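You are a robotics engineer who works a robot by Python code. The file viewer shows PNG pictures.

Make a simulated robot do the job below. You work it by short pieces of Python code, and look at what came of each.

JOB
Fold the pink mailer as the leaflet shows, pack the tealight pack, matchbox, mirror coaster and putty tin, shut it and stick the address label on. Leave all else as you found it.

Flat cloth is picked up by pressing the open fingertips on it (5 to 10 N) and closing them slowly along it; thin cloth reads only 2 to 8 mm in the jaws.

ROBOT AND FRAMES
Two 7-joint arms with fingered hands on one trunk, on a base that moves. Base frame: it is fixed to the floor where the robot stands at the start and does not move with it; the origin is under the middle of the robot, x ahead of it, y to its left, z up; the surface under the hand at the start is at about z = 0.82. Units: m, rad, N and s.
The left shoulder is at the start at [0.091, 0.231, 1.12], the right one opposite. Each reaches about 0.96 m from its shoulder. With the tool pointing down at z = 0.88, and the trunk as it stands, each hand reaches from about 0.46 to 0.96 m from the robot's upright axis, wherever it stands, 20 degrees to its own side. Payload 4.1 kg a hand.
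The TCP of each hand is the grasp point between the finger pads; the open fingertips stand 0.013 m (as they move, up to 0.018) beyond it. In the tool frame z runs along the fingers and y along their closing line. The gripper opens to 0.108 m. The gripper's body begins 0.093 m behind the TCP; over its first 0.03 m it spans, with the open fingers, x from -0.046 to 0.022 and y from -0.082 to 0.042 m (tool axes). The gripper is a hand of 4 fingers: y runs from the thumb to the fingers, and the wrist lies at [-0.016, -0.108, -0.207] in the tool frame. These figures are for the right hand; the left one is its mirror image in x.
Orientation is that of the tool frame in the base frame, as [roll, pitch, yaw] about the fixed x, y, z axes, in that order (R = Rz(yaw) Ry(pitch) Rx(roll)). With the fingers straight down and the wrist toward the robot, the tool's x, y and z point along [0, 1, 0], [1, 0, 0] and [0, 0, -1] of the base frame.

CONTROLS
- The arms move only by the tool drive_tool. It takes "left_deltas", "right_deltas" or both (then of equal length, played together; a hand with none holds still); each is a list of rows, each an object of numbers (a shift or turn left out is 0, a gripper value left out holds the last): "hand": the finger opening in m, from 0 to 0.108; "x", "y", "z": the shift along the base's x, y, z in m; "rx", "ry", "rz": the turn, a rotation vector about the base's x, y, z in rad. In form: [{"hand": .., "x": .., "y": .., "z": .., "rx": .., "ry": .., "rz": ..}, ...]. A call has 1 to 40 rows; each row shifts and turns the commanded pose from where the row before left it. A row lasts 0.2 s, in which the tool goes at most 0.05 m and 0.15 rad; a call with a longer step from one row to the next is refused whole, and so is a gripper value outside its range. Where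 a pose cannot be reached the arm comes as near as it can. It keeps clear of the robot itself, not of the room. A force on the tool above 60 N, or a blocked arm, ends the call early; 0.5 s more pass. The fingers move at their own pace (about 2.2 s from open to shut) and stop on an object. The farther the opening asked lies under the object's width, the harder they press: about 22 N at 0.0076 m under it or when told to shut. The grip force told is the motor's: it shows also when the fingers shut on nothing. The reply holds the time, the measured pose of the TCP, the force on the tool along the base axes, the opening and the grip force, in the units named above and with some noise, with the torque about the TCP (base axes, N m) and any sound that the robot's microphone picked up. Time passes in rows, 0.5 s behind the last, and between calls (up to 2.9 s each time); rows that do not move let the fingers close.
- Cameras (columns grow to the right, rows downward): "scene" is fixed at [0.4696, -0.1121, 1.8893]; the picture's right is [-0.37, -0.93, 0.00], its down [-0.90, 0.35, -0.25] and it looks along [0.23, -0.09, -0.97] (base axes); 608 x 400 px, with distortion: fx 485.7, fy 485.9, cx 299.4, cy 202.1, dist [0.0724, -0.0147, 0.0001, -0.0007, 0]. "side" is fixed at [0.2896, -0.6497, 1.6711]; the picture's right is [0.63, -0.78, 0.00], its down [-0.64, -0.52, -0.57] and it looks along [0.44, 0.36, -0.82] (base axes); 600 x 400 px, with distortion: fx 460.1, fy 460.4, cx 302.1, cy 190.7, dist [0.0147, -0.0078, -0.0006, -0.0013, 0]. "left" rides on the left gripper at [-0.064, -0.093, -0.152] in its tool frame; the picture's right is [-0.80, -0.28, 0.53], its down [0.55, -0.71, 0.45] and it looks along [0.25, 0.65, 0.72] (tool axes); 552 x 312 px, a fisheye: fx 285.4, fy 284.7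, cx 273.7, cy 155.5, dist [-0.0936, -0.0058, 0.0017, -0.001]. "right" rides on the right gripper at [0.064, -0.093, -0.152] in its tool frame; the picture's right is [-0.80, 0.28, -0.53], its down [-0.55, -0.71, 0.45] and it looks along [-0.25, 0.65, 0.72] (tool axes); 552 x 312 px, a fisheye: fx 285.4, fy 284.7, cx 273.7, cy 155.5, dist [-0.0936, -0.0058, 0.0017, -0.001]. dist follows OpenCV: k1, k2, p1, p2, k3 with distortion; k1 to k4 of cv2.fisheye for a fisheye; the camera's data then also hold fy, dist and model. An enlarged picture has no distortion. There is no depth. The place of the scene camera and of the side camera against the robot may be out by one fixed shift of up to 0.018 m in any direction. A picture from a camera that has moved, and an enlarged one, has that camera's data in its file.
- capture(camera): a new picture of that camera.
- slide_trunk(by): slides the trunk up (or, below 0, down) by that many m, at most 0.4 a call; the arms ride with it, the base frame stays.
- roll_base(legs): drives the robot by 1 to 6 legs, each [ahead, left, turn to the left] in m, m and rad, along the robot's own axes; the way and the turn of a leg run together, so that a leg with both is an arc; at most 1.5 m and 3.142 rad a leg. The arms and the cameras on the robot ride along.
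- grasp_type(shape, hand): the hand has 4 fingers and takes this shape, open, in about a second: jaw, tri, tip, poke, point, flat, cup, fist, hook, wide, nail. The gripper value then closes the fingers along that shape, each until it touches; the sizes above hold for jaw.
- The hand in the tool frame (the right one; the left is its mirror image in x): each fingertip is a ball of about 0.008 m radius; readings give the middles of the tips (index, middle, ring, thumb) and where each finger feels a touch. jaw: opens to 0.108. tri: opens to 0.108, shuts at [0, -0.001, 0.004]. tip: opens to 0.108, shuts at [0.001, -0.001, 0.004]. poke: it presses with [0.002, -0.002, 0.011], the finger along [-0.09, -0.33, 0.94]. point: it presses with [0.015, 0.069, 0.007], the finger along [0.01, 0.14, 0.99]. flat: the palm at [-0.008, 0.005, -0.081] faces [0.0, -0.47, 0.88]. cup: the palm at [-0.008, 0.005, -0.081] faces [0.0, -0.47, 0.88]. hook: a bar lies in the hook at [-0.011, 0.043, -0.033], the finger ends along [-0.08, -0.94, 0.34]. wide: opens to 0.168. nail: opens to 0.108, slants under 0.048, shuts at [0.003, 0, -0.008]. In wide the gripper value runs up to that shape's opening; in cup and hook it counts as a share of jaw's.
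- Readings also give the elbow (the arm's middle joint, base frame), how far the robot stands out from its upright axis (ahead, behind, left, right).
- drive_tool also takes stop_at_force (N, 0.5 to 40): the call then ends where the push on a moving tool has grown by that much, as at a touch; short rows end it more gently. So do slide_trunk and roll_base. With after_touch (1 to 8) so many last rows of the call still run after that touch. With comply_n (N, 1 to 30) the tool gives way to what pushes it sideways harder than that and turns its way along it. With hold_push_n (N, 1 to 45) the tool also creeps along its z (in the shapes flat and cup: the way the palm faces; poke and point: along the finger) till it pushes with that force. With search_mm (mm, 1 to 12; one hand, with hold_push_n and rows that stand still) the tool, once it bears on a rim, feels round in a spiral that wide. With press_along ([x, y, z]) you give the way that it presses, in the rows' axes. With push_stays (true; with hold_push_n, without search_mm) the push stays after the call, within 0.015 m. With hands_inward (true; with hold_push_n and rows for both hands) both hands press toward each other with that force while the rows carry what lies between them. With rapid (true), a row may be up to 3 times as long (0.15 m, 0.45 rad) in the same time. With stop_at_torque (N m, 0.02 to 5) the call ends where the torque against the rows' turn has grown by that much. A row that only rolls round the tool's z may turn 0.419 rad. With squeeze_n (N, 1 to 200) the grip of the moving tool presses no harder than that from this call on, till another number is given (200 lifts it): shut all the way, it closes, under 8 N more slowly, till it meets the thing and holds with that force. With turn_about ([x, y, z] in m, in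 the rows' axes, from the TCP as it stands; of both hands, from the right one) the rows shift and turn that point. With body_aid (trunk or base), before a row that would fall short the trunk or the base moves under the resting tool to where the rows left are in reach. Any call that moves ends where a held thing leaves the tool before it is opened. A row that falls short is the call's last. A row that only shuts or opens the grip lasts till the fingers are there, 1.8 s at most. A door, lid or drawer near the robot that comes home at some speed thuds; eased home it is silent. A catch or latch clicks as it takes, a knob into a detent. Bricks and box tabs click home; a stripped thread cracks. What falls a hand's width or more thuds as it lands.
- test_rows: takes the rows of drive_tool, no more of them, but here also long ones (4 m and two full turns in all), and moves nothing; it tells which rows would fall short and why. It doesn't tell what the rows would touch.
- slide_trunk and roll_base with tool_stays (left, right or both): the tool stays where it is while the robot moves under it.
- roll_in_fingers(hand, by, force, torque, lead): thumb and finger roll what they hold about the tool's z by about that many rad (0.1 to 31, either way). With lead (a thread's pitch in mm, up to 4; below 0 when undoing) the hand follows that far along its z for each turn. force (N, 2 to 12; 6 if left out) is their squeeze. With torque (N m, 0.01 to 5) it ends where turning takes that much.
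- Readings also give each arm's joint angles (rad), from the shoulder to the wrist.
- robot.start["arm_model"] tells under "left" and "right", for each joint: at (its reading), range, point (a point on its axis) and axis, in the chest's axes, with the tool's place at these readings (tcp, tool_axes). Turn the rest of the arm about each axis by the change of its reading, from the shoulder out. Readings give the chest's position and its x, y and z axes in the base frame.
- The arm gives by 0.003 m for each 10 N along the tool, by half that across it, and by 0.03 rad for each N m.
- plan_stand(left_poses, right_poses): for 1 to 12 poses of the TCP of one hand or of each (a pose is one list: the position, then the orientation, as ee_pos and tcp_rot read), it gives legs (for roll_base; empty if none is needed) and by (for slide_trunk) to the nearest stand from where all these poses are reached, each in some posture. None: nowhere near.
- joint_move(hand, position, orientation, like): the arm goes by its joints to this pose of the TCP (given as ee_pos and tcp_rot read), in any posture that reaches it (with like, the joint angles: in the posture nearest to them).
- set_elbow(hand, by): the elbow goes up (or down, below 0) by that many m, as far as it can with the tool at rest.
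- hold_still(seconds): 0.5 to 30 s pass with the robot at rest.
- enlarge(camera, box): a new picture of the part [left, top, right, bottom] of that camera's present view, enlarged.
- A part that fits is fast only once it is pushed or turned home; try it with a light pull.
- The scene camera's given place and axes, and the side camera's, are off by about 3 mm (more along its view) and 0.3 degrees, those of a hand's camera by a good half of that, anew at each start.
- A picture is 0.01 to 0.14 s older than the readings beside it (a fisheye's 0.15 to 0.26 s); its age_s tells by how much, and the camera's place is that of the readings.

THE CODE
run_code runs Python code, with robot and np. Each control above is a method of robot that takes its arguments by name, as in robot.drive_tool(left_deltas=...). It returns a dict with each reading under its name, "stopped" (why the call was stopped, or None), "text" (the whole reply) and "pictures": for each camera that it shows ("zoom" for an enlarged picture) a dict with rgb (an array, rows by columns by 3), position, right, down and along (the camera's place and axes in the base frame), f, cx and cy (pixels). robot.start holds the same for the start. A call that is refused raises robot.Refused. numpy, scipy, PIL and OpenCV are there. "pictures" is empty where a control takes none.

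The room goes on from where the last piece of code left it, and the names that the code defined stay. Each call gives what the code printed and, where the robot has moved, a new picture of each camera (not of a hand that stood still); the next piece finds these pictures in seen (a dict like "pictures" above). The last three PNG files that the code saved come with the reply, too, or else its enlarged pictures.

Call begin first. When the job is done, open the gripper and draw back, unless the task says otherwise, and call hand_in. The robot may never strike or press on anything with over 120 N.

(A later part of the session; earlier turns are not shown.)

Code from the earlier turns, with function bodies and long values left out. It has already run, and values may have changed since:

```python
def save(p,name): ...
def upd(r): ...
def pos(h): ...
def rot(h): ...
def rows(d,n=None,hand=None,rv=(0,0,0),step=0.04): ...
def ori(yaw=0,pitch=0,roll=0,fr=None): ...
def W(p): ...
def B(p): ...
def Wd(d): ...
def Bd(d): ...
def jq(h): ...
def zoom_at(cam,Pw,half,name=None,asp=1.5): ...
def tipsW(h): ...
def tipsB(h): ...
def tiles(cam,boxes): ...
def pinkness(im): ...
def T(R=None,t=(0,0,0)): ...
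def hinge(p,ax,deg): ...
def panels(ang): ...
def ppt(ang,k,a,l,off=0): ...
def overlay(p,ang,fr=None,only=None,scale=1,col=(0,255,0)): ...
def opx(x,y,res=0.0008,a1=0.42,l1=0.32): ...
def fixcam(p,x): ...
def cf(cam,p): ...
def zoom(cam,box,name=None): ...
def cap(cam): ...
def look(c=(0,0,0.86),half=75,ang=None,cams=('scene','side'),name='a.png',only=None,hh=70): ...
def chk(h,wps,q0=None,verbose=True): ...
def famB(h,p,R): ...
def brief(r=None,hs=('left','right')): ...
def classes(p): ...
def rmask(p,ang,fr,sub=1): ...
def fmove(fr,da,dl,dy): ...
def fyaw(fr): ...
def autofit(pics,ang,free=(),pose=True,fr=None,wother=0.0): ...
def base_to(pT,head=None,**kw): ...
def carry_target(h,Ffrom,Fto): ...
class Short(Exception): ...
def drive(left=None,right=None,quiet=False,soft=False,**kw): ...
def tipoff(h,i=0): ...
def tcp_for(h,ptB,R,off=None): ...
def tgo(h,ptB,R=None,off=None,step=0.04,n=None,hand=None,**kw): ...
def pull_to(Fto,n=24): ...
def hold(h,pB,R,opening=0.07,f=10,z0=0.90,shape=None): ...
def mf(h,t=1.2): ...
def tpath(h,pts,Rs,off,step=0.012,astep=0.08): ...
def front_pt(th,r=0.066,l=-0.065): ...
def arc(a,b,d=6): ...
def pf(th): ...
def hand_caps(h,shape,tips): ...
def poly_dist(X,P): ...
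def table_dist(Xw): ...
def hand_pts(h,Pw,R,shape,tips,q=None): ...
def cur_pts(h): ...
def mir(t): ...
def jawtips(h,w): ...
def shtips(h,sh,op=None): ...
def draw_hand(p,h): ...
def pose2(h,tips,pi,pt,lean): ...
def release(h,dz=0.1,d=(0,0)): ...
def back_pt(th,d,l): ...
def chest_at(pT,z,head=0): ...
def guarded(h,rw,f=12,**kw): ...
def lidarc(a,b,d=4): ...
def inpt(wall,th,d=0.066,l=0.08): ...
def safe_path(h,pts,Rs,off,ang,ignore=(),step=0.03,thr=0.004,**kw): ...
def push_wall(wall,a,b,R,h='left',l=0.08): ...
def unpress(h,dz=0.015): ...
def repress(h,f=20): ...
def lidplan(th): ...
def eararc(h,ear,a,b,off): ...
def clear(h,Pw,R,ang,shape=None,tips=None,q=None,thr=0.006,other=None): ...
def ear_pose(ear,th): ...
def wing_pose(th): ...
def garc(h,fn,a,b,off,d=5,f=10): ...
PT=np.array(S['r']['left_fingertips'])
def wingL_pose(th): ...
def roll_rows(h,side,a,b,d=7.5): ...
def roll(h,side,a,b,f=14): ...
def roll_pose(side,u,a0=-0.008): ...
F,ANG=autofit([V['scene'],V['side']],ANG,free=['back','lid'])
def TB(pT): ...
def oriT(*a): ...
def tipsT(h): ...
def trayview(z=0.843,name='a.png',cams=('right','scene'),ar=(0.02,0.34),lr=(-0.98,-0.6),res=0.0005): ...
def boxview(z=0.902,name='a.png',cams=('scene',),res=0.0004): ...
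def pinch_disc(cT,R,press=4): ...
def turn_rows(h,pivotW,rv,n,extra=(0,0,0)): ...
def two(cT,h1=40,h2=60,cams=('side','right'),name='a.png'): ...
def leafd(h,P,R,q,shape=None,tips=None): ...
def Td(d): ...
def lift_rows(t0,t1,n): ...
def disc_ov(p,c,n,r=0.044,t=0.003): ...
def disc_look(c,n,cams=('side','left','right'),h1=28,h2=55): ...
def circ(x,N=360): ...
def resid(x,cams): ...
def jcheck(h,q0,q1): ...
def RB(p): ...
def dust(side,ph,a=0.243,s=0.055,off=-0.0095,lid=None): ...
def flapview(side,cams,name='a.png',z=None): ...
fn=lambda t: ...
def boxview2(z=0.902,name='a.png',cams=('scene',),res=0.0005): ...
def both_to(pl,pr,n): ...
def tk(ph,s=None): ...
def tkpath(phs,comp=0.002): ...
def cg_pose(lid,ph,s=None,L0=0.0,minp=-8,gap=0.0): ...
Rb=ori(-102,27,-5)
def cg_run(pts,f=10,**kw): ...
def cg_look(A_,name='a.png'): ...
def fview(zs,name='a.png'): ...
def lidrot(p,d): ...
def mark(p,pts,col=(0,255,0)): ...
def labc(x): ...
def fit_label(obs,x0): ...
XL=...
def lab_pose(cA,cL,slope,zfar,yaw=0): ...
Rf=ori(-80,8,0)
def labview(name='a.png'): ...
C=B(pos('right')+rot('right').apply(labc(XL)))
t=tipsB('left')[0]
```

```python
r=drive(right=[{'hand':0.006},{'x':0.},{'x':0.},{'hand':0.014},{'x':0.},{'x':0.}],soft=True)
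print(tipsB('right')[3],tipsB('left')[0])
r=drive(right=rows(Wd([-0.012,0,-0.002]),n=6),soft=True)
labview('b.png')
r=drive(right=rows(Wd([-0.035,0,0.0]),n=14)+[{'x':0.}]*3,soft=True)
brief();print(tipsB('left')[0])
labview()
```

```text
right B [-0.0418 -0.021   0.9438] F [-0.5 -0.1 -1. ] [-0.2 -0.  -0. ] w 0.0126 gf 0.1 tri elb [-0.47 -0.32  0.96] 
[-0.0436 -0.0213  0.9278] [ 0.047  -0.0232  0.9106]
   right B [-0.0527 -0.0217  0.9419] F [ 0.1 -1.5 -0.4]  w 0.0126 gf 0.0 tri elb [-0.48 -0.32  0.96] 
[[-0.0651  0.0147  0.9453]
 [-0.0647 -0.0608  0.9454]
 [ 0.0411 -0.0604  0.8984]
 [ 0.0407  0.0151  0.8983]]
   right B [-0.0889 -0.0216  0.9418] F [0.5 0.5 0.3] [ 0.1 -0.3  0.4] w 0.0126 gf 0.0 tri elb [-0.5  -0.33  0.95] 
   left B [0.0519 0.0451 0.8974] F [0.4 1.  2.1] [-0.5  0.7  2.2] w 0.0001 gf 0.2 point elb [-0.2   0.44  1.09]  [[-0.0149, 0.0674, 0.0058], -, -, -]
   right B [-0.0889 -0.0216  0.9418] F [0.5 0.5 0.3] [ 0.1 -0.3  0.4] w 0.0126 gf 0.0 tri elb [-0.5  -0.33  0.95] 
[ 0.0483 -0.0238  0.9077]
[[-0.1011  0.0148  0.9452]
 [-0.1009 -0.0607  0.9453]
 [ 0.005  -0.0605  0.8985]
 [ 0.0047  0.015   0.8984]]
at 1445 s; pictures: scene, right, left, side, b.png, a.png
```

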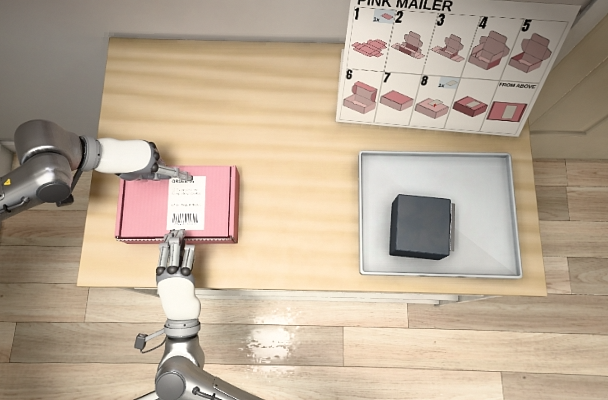

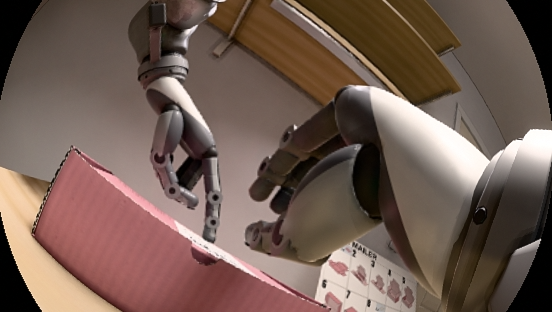

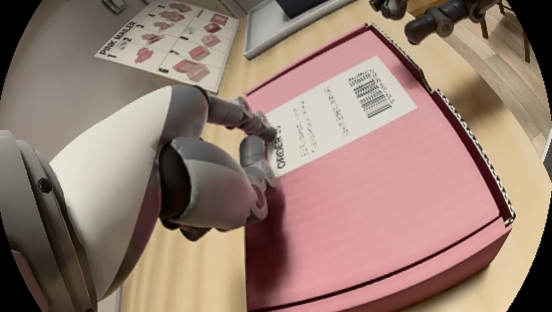

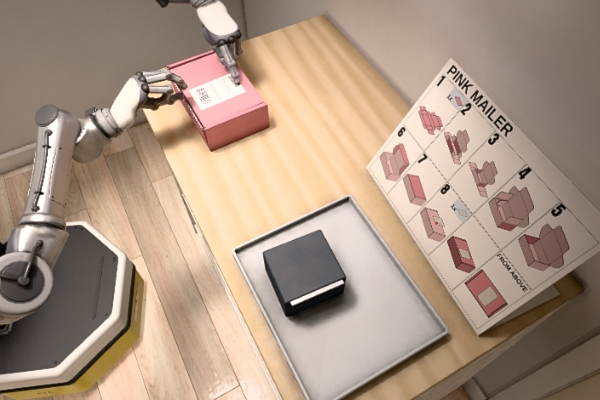

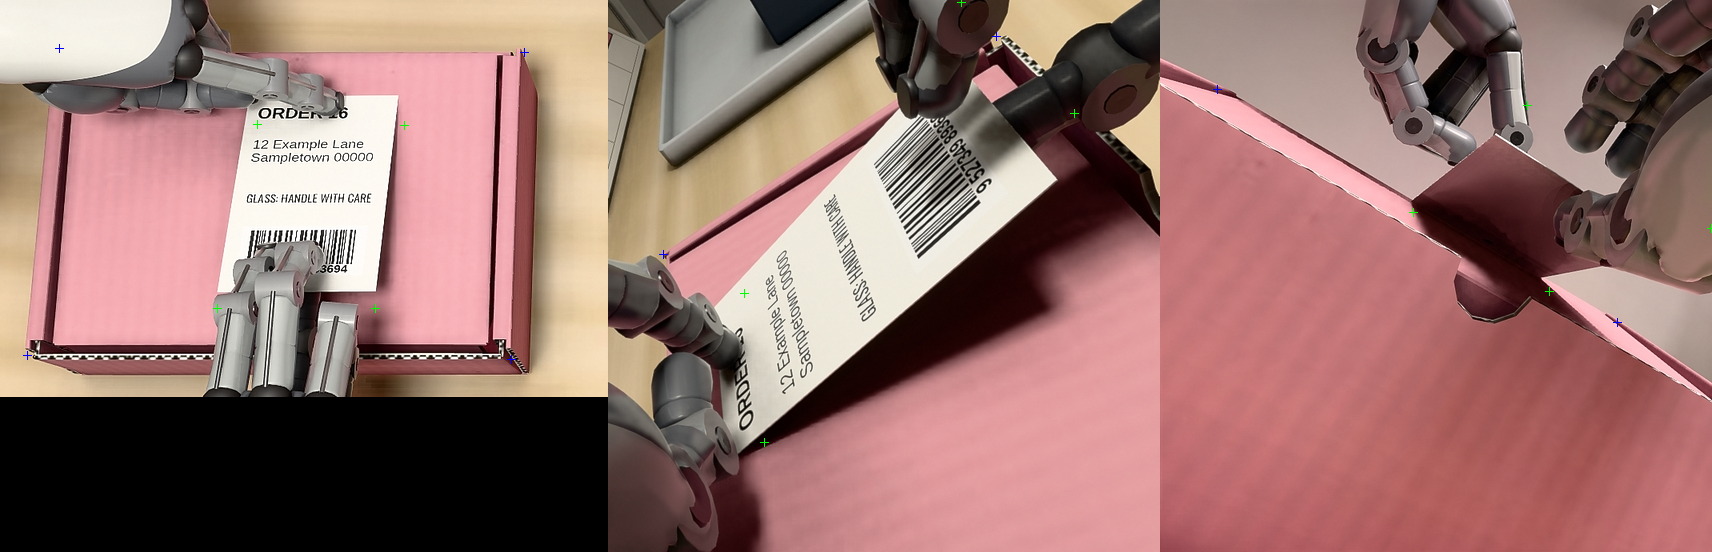

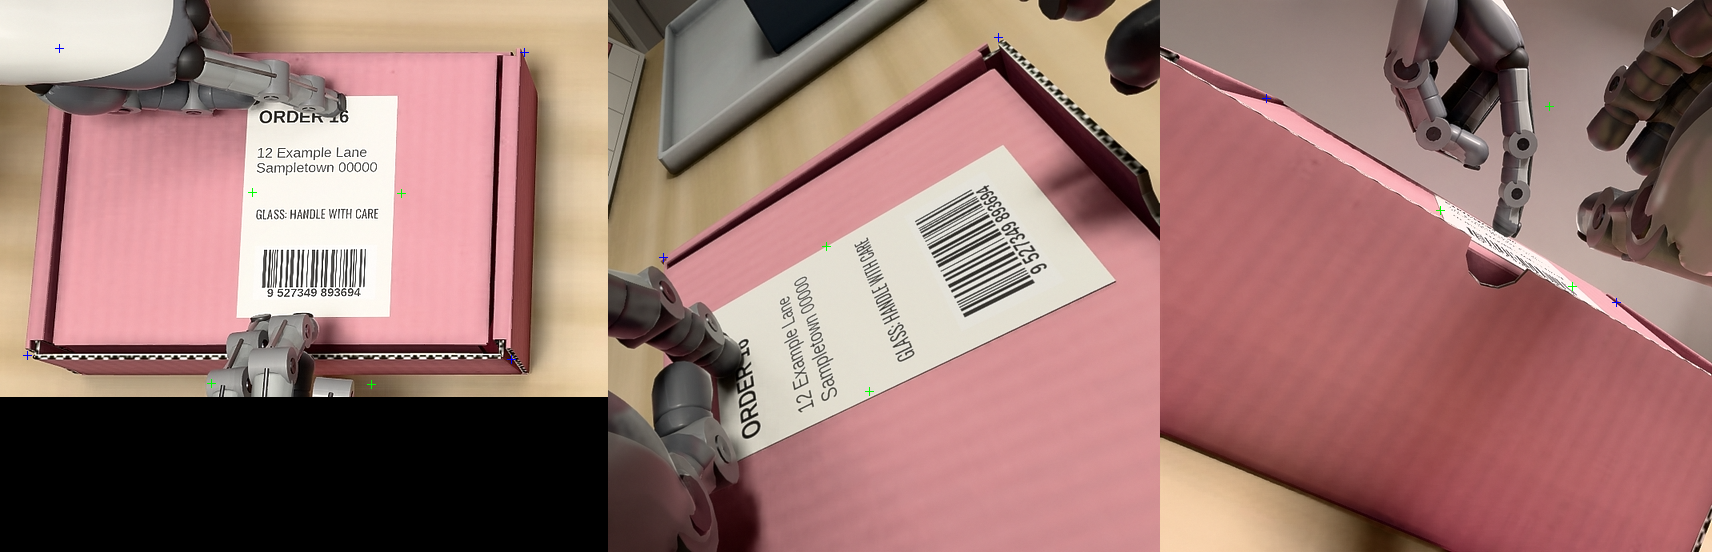

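```python
drive(right=rows(Wd([-0.03,-0.03,0.04]),n=3),quiet=True)
def press_here(f=8):
    r=drive(left=[{'x':0.}]*7,hold_push_n=f,press_along=[0,0,-1.],quiet=True)
    extra=[l for l in r['text'].split('\n') if 'sound' in l.lower() or 'click' in l.lower() or 'hear' in l.lower()]
    t=tipsB('left')[0];print(t,Bd(r['left_contact_force']).round(1),extra)
def press_at(a,l,f=8):
    t=tipsB('left')[0]
    drive(left=rows(Wd([0,0,0.918-t[2]]),n=2),quiet=True,soft=True)
    t=tipsB('left')[0];d=np.array([a-t[0],l-t[1],0]);n=max(1,int(np.ceil(np.linalg.norm(d)/0.02)))
    drive(left=rows(Wd(d),n=n)+rows(Wd([0,0,0.910-t[2]]),n=2),quiet=True)
    drive(left=rows(Wd([0,0,-0.008]),n=8),stop_at_force=2.0,quiet=True) if False else None
    r=upd(robot.drive_tool(left_deltas=rows(Wd([0,0,-0.008]),n=8),stop_at_force=2.0))
    press_here(f)
press_here()
for a in (0.0,-0.046): press_at(a,-0.021)
boxview(0.901,'b.png',cams=('scene','left'))
```

```text
[ 0.0485 -0.024   0.9044] [0.4 0.7 7.7] []
[-0.0006 -0.0228  0.9038] [1.  1.7 7.4] []
[-0.0445 -0.0262  0.9033] [0.4 1.8 7. ] []
at 1461 s; pictures: scene, right, left, side, b.png
```

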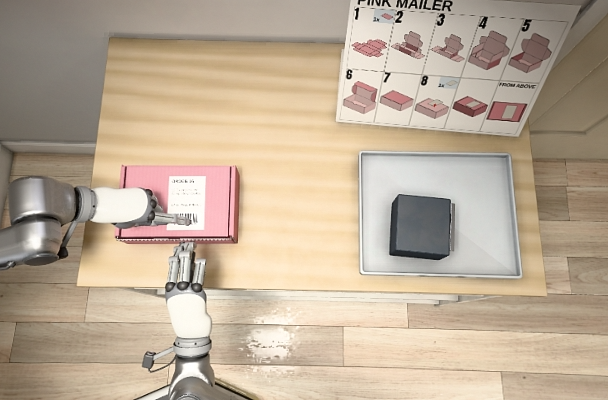

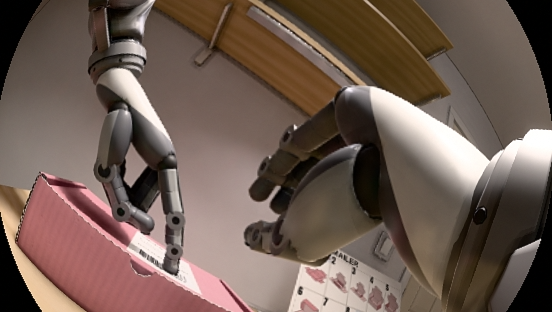

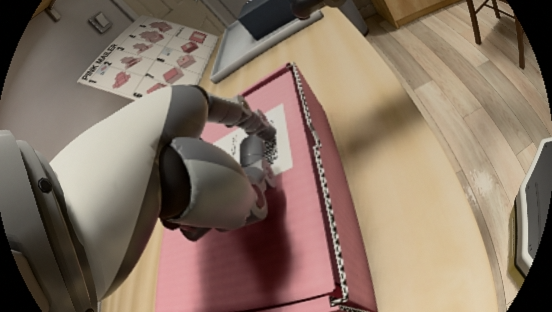

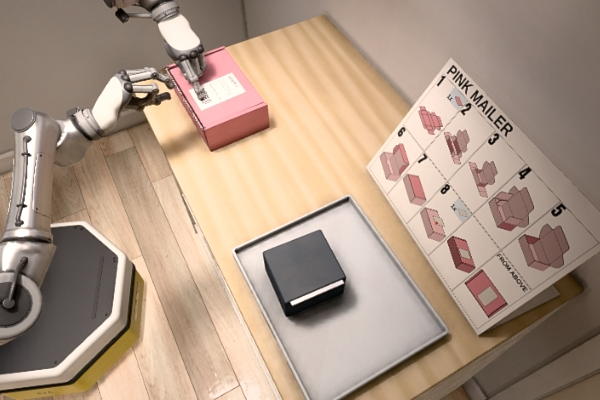

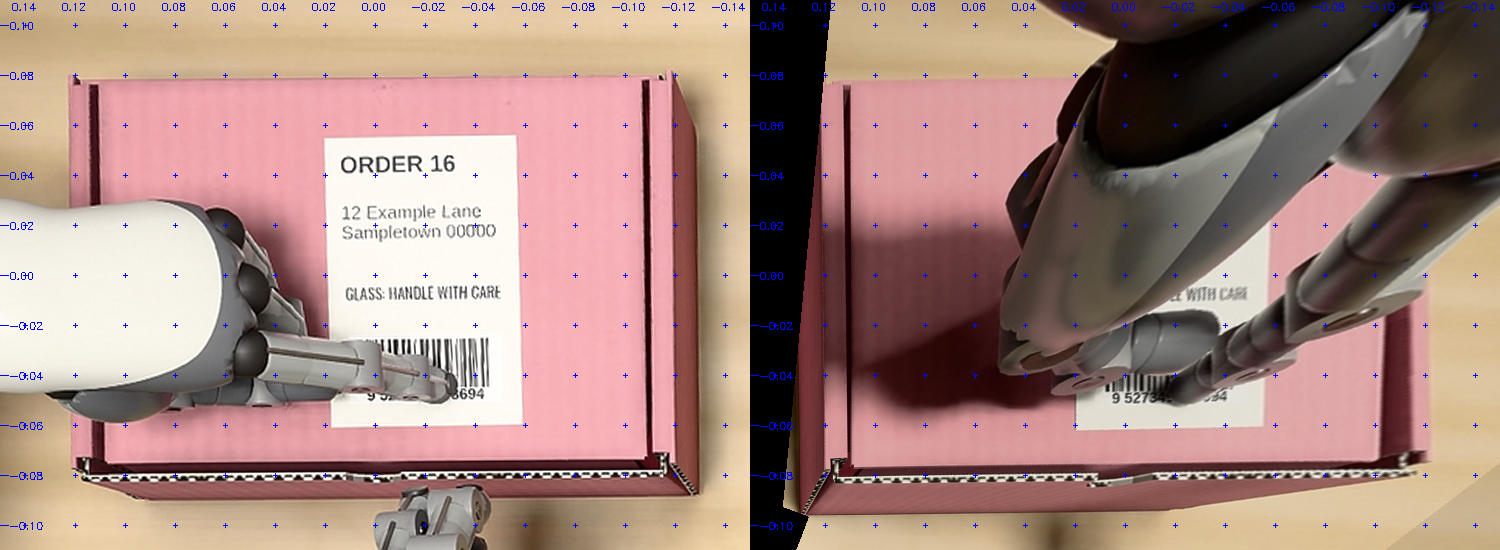

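```python
for a,l in [(-0.05,0.009),(-0.018,0.009),(0.014,0.010),(0.046,0.011),(0.023,-0.019),(0.046,-0.045),(0.014,-0.046),(-0.018,-0.046),(-0.05,-0.047),(-0.024,-0.019)]: press_at(a,l)
t=tipsB('left')[0]
drive(left=rows(Wd([0,0,0.02]),n=3),quiet=True,soft=True)
safe_path('left',[[0.115,0.03,0.96]],[Rf],PT[0],ANG,step=0.03,thr=0.002,quiet=True)
boxview(0.900,'b.png',cams=('scene','left'))
```

```text
[-0.0473  0.0067  0.9019] [-0.1  0.9  8.1] []
[-0.0186  0.0055  0.9034] [-0.5  2.   7.7] []
[0.0137 0.0079 0.9039] [0.3 3.2 7.8] []
[0.0467 0.0079 0.9047] [-1.1  3.2  8.1] []
[ 0.0228 -0.0195  0.9051] [ 0.4 -1.   7.2] []
[ 0.0472 -0.05    0.9062] [0.1 3.3 8.4] []
[ 0.0134 -0.047   0.9025] [-0.1  2.1  6.8] []
[-0.0144 -0.0482  0.9027] [0.2 1.4 7.9] []
[-0.0484 -0.0509  0.9024] [1.2 2.5 7. ] []
[-0.0227 -0.0208  0.9034] [-0.5  1.7  8.1] []
at 1521 s; pictures: scene, left, side, b.png
```

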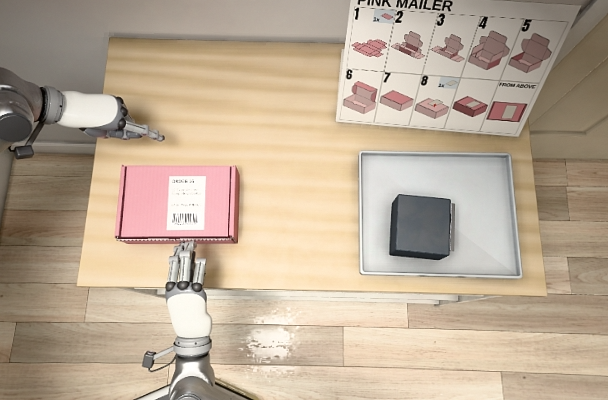

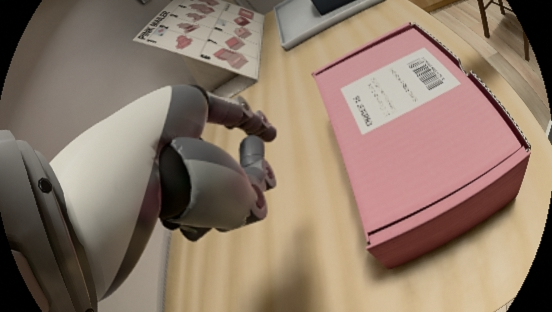

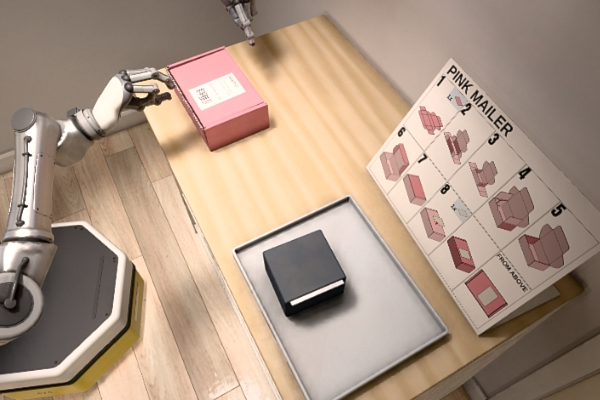

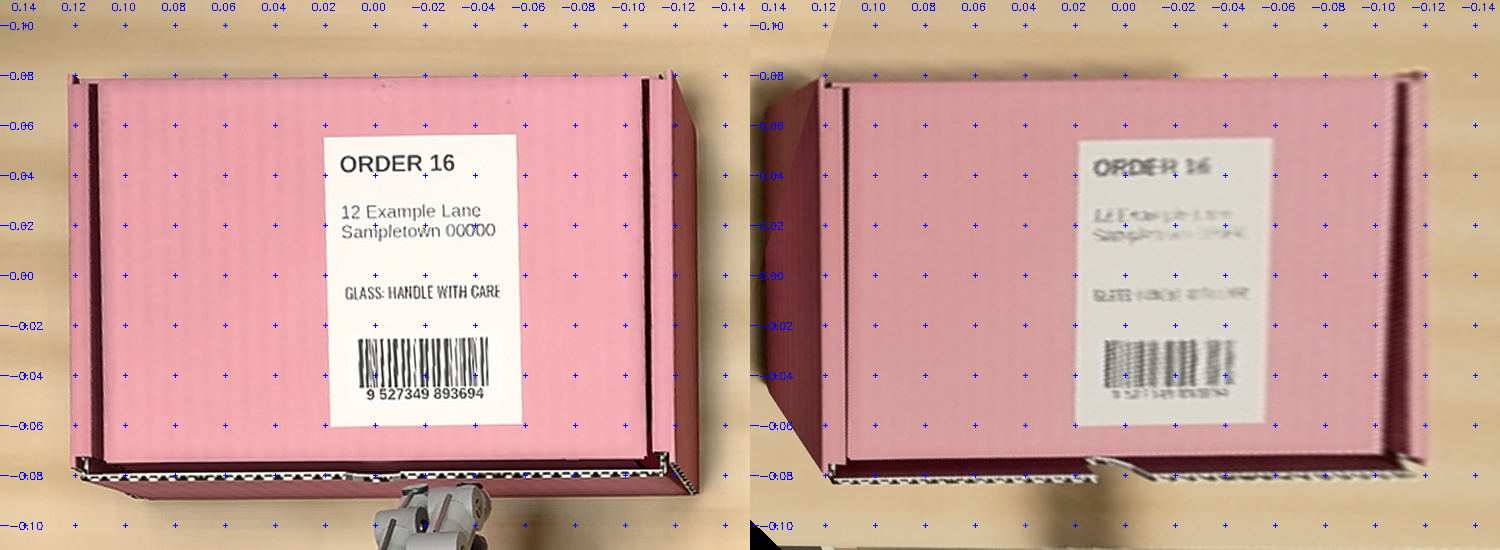

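```python
drive(right=rows(Wd([-0.01,-0.10,0.06]),n=4),quiet=True)
safe_path('left',[[0.049,0.009,0.935],[0.049,0.009,0.918]],[Rf,Rf],PT[0],ANG,step=0.02,thr=0.002,quiet=True)
press_at(0.049,0.011,6)
r=drive(left=rows(Wd([-0.10,0,0]),n=20),hold_push_n=6,press_along=[0,0,-1.]);print(tipsB('left')[0])
boxview(0.900,'b.png',cams=('scene','side'))
```

```text
[0.0489 0.0116 0.9059] [-0.2  1.   4.7] []
   left B [-0.0451  0.0809  0.8935] F [ 1.4 -0.1  4.5]  w 0.0 gf 0.0 point elb [-0.25  0.51  1.08]  [[-0.0155, 0.067, 0.0064], -, -, -]
[-0.0488  0.012   0.903 ]
at 1534 s; pictures: scene, right, left, side, b.png
```

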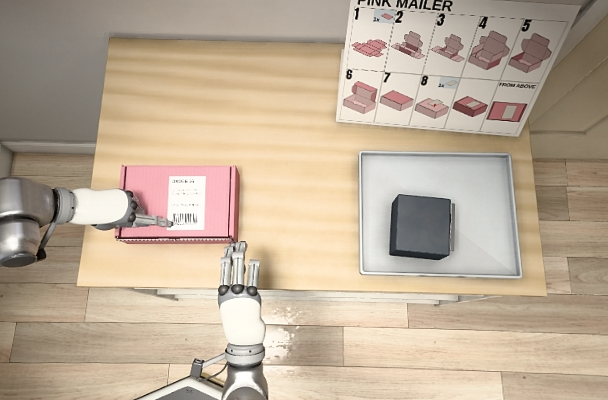

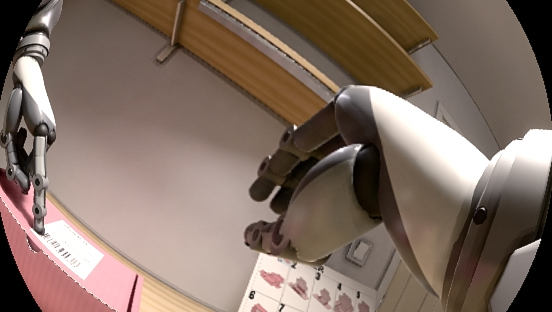

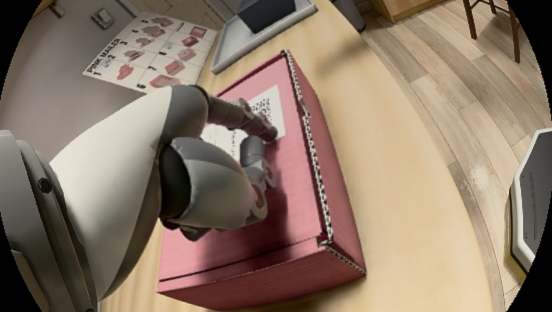

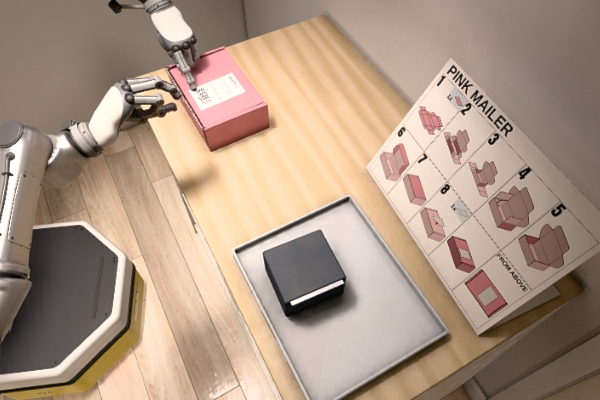

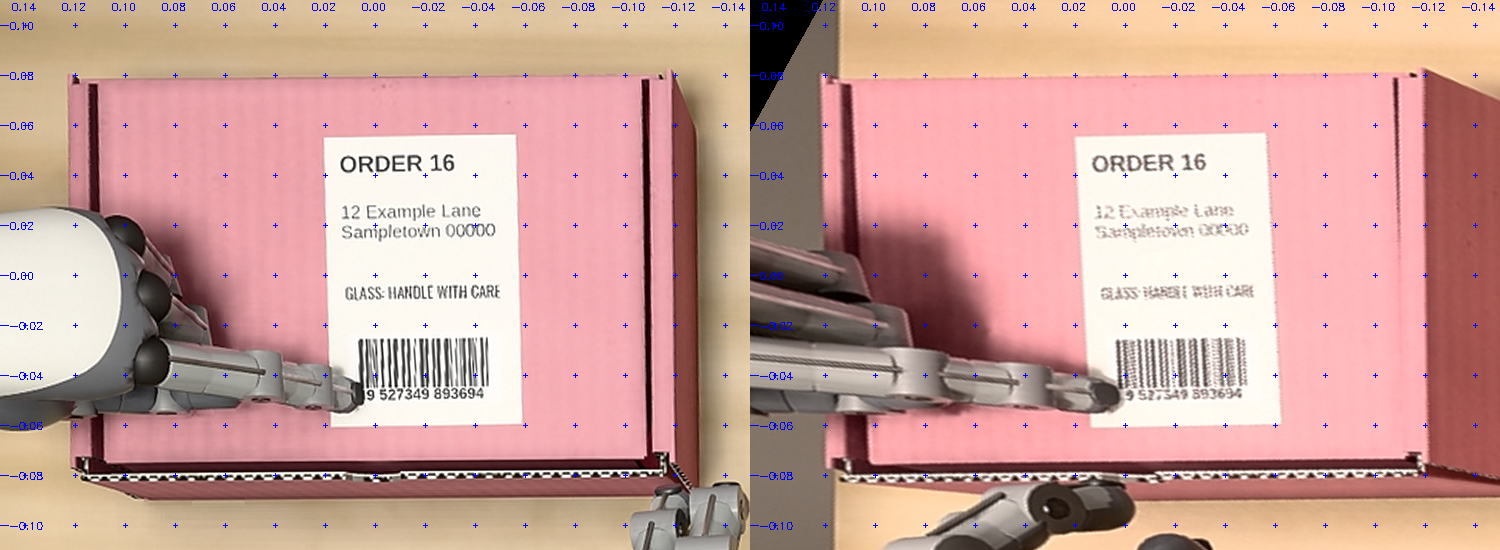

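```python
for dA in (0.098,-0.098,0.098):
    r=drive(left=rows(Wd([0,-0.02,0]),n=4)+rows(Wd([dA,0,0]),n=20),hold_push_n=6,press_along=[0,0,-1.]);print(tipsB('left')[0])
drive(left=rows(Wd([0,0,0.02]),n=3),quiet=True,soft=True)
safe_path('left',[[0.115,0.03,0.96]],[Rf],PT[0],ANG,step=0.03,thr=0.002,quiet=True)
boxview(0.899,'b.png',cams=('scene','side'))
z1=zoom_at('left',W([0,0,0.89]),85);z2=zoom_at('right',W([0,0,0.88]),85)
save(np.hstack([z1['rgb'],z2['rgb']]),'a.png')
```

```text
left B [0.0472 0.0594 0.8954] F [-3.4 -0.1  5.6]  w 0.0 gf 0.1 point elb [-0.21  0.44  1.08]  [[-0.0155, 0.0668, 0.005], -, -, -]
[ 0.0433 -0.0085  0.9046]
   left B [-0.0467  0.0409  0.8926] F [3.  0.4 5.7]  w 0.1039 gf 0.1 point elb [-0.23  0.48  1.07]  [[-0.0135, 0.0662, 0.0051], -, -, -]
[-0.0498 -0.0271  0.9017]
   left B [0.0461 0.0193 0.8958] F [-3.9  2.4  7.5]  w 0.0 gf 0.0 point elb [-0.19  0.41  1.08]  [[-0.015, 0.0672, 0.0044], -, -, -]
[ 0.0416 -0.0479  0.9065]
at 1552 s; pictures: scene, left, side, b.png, a.png
```

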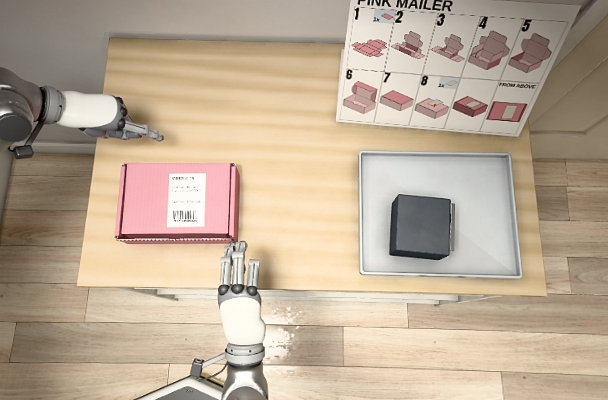

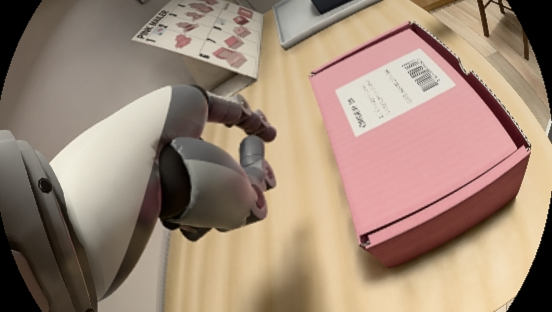

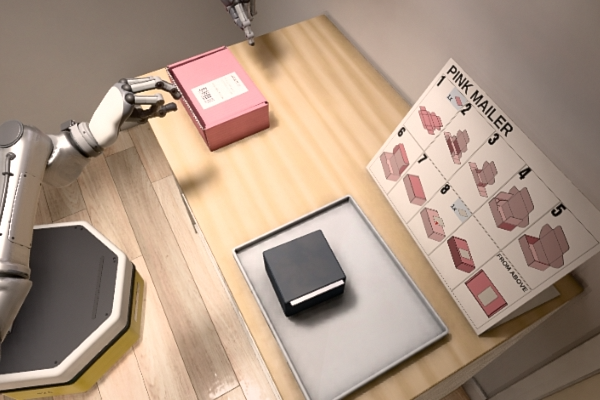

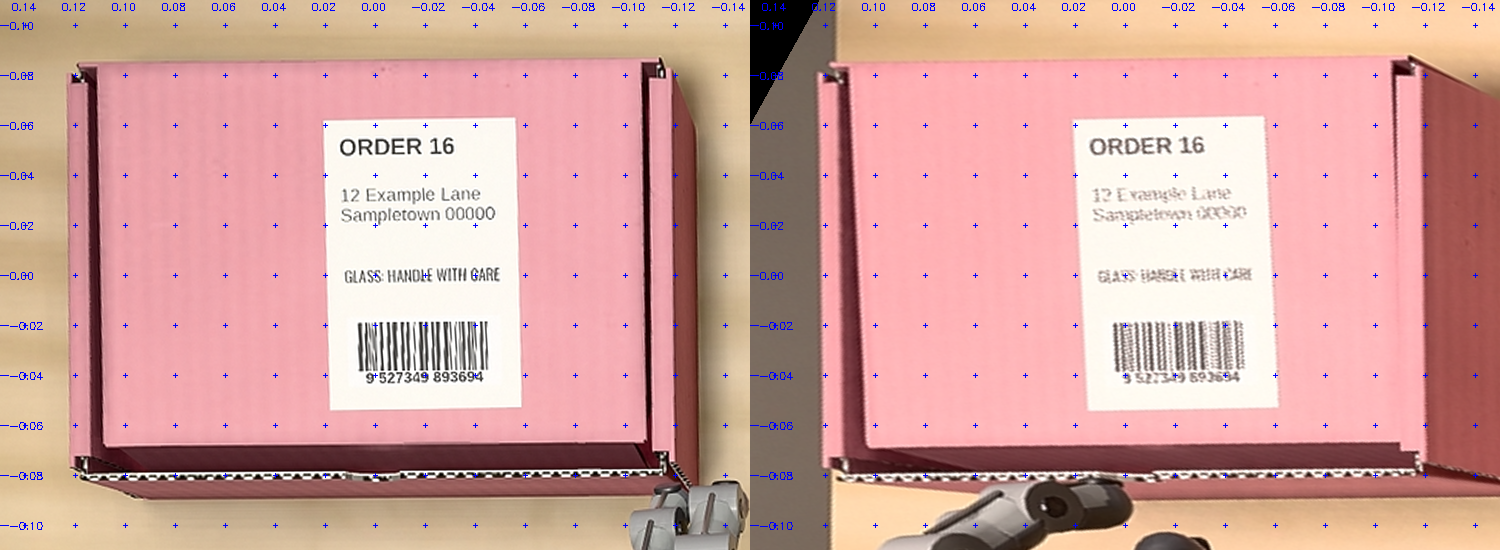

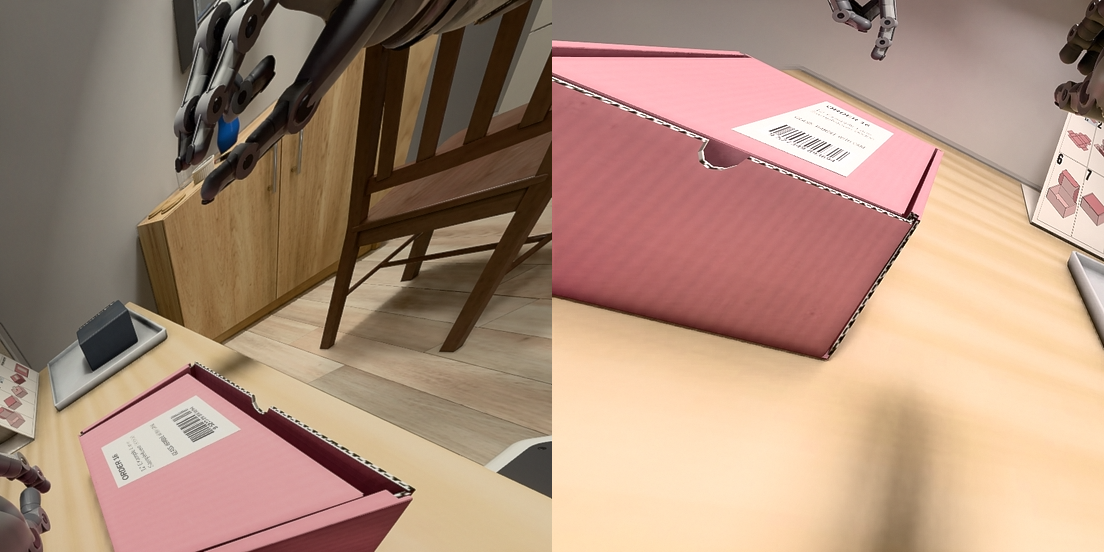

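```python
safe_path('left',[[0.045,-0.005,0.935],[0.045,-0.005,0.918]],[Rf,Rf],PT[0],ANG,step=0.02,thr=0.002,quiet=True)
press_at(0.045,-0.005,6)
r=drive(left=rows(Wd([-0.045,0,0]),n=12),hold_push_n=6,press_along=[0,0,-1.]);print(tipsB('left')[0])
boxview(0.899,'a.png',cams=('scene','side'))
drive(left=rows(Wd([0,0,0.02]),n=3),quiet=True,soft=True)
safe_path('left',[[0.115,0.03,0.96]],[Rf],PT[0],ANG,step=0.03,thr=0.002,quiet=True)
boxview(0.899,'b.png',cams=('scene','side'))
```

```text
[ 0.0456 -0.0075  0.9051] [-0.3  2.1  6.4] []
   left B [0.005  0.0618 0.8931] F [2.9 0.1 5.8]  w 0.0 gf 0.1 point elb [-0.22  0.47  1.08]  [[-0.014, 0.0678, 0.0048], -, -, -]
[ 0.0024 -0.007   0.9031]
at 1564 s; pictures: scene, left, side, a.png, b.png
```

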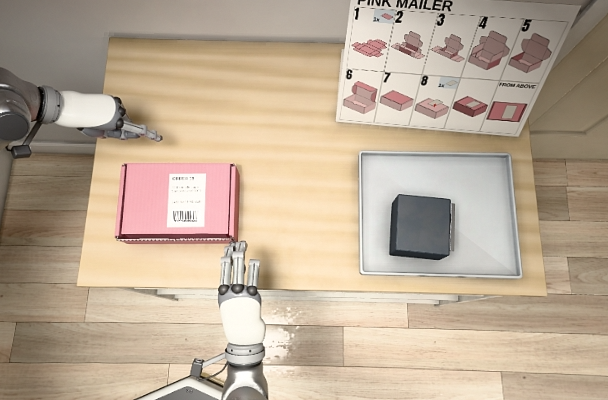

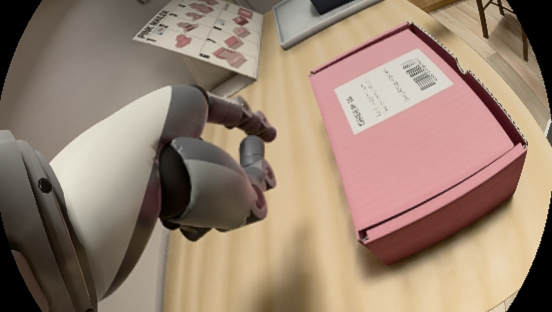

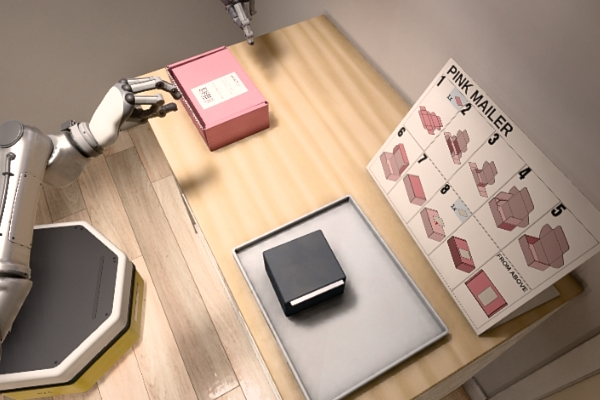

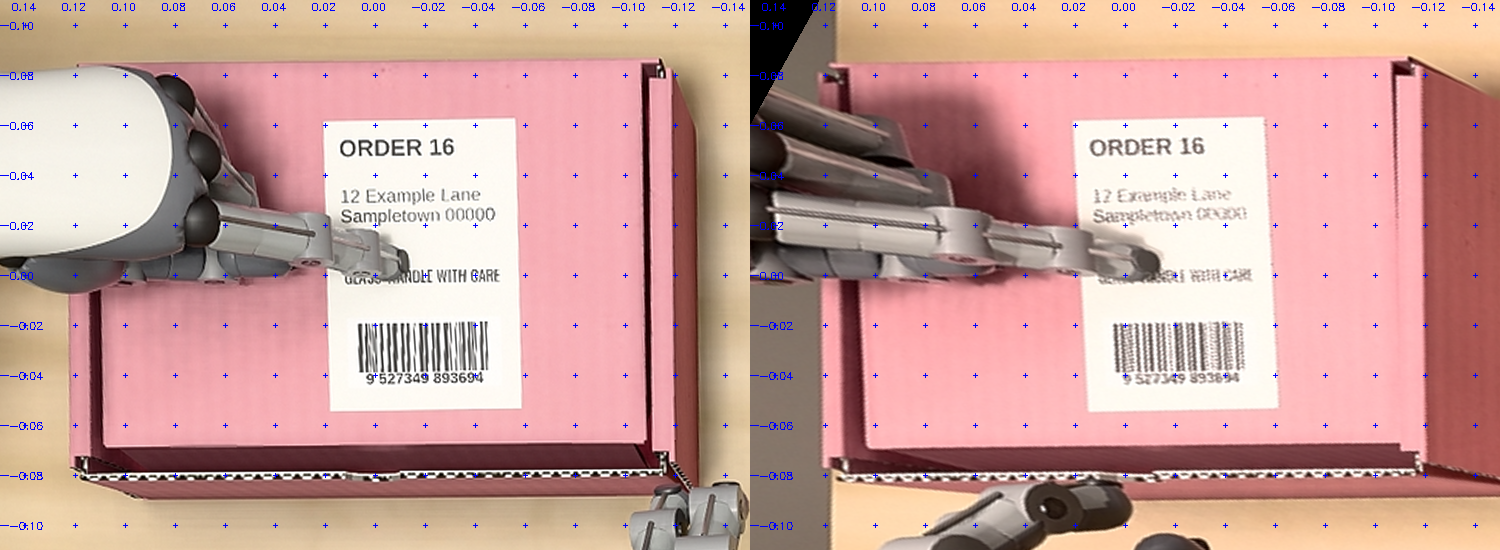

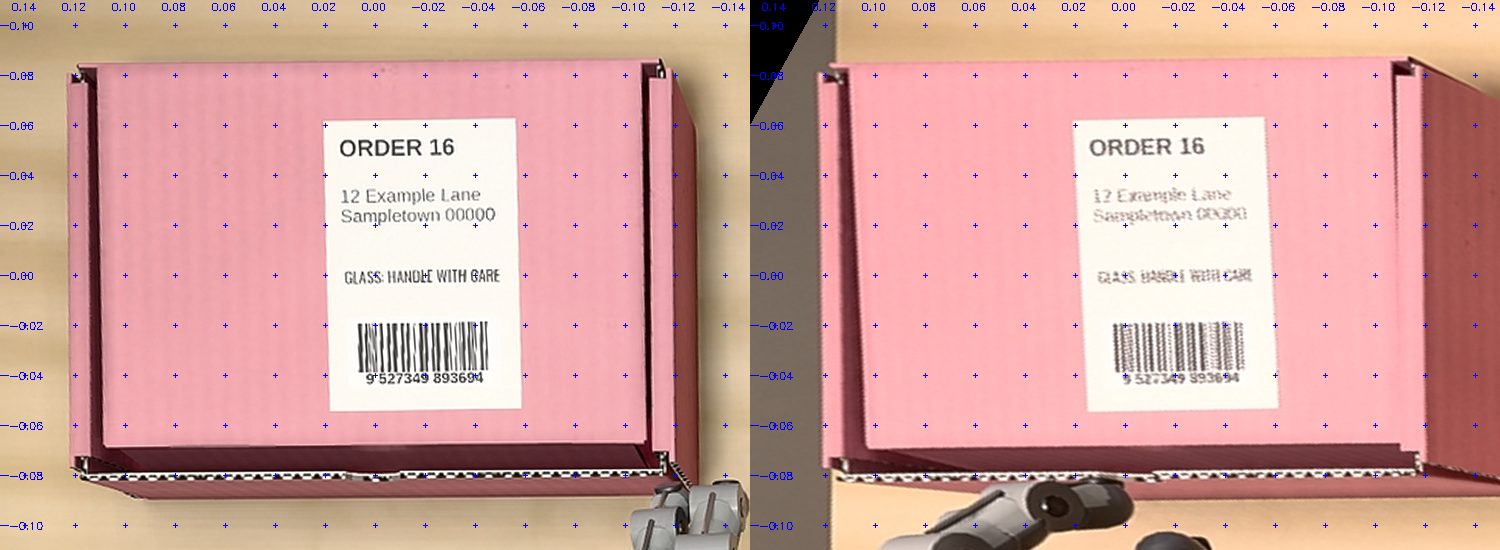

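```python
ANG.update({'back':85.5,'lid':96.5,'tuck':80})
drive(right=[{'hand':0.0}],quiet=True,squeeze_n=7)
Rs_=ori(0,55,0);offS=np.array([0,0.004,0.004])
chk('right',[([-0.13,-0.02,0.92],Rs_),([-0.095,-0.003,0.872],Rs_)])
print(clear('right',tcp_for('right',[-0.094,-0.003,0.868],Rs_,offS),Rs_,ANG,q=jq('right'),thr=0.02))
safe_path('right',[[-0.135,-0.02,0.92],[-0.105,-0.003,0.868]],[Rs_,Rs_],offS,ANG,step=0.025,quiet=True)
tgo('right',[-0.094,-0.003,0.868],Rs_,offS,step=0.002,stop_at_force=1.5);print(tipsB('right')[[0,1,3]])
safe_path('left',[[0.125,0.02,0.93],[0.103,0.0,0.886]],[Rb,Rb],PT[0],ANG,step=0.02,quiet=True)
print(tipsB('left')[0])
r=drive(left=rows(Wd([-0.020,0,0]),n=26),stop_at_force=6)
upd(robot.hold_still(seconds=0.6));brief();print(tipsB('left')[0])
boxview(0.899,'b.png',cams=('scene','side'))
```

```text
right [-0.13 -0.02  0.92] q [ 0.6   0.38 -1.12  2.1   2.43  1.12 -1.9 ] err 0.001 margin 0.41 elbow [-0.53 -0.34  0.93]
right [-0.095 -0.003  0.872] q [ 0.56  0.28 -1.11  1.89  2.32  0.99 -1.83] err 0.001 margin 0.54 elbow [-0.53 -0.3   0.91]
{'f0/front': 4, 'f0/tuck': 13, 'f1/front': 5, 'f1/tuck': 14, 'thumb/front': 10, 'thumb/tuck': 18}
   right B [-0.1005 -0.0015  0.8641] F [-0.2 -1.1  0.3]  w 0.0002 gf 7.1 tri elb [-0.5  -0.32  0.94] 
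[[-0.0942  0.0081  0.8666]
 [-0.0951 -0.0108  0.8644]
 [-0.1004  0.0011  0.8597]]
left hand would fall short: row 4 (row 4: the arm is stretched; short by 0.015 m and 0.105 rad; the last pose is in reach with the trunk moved by -0.1 m; with body_aid the robot looks for a place from which the rows are in reach)
left fingertips at the last pose, as now bent (base frame): [[0.895, -0.012, 0.887], [0.971, 0.051, 0.905], [0.987, 0.046, 0.909], [0.923, 0.021, 0.897]]
Traceback (most recent call last):
  File "code204", line 8, in <module>
    safe_path('left',[[0.125,0.02,0.93],[0.103,0.0,0.886]],[Rb,Rb],PT[0],ANG,step=0.02,quiet=True)
    ~~~~~~~~~^^^^^^^^^^^^^^^^^^^^^^^^^^^^^^^^^^^^^^^^^^^^^^^^^^^^^^^^^^^^^^^^^^^^^^^^^^^^^^^^^^^^^
  File "code52", line 15, in safe_path
    if 'every row is in reach' not in t: print(t);raise Short('reach')
                                                  ^^^^^^^^^^^^^^^^^^^^
Short: reach
at 1572 s; pictures: scene, right, side
```

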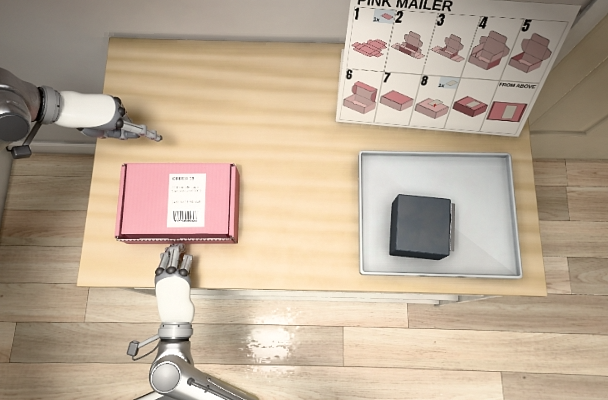

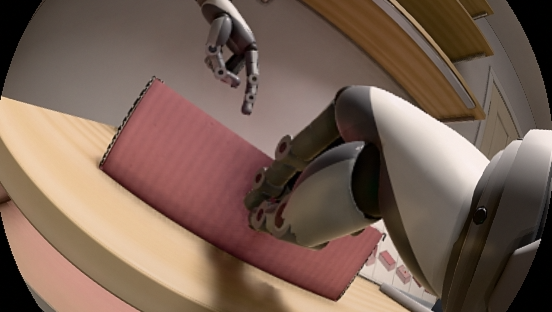

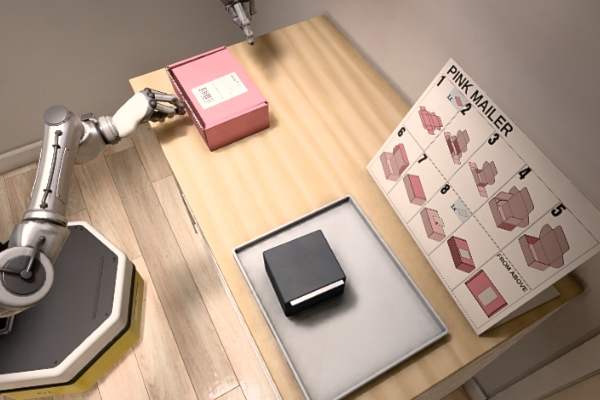

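```python
Ru=ori(-88,0,-3)
print(clear('left',tcp_for('left',[0.088,0,0.888],Ru,PT[0]),Ru,ANG,thr=0.012))
safe_path('left',[[0.112,0.01,0.93],[0.101,0.0,0.888]],[Ru,Ru],PT[0],ANG,step=0.02,quiet=True)
print(tipsB('left')[0])
r=drive(left=rows(Wd([-0.024,0,0]),n=30),stop_at_force=6)
upd(robot.hold_still(seconds=0.6));brief();print(tipsB('left')[0])
boxview(0.899,'b.png',cams=('scene','side'))
```

```text
{'f0/back': -7, 'f0/lid': -5, 'thumb/back': 8, 'thumb/lid': 8}
[ 0.1032 -0.0014  0.8886]
   left B [0.0905 0.0677 0.8877] F [ 2.8 -1.3  0.4]  w 0.0 gf 0.1 point elb [-0.17  0.38  1.11]  [[-0.0204, 0.0669, -0.0035], -, -, -]
   left B [0.0906 0.0678 0.8878] F [ 4.6 -0.5  0.3] [ 4.2 -0.4 -0.1] w 0.0 gf 0.0 point elb [-0.17  0.38  1.11]  [[-0.0206, 0.0676, -0.0032], -, -, -]
   right B [-0.1015 -0.0009  0.8645] F [-3.3  0.3 -0.4] [-2.9  0.3  0.4] w 0.0002 gf 7.5 tri elb [-0.5  -0.32  0.94]  [-, [-0.0078, 0.0232, 0.0008], -, -]
[ 0.0786 -0.      0.8888]
at 1585 s; pictures: scene, left, side, b.png
```

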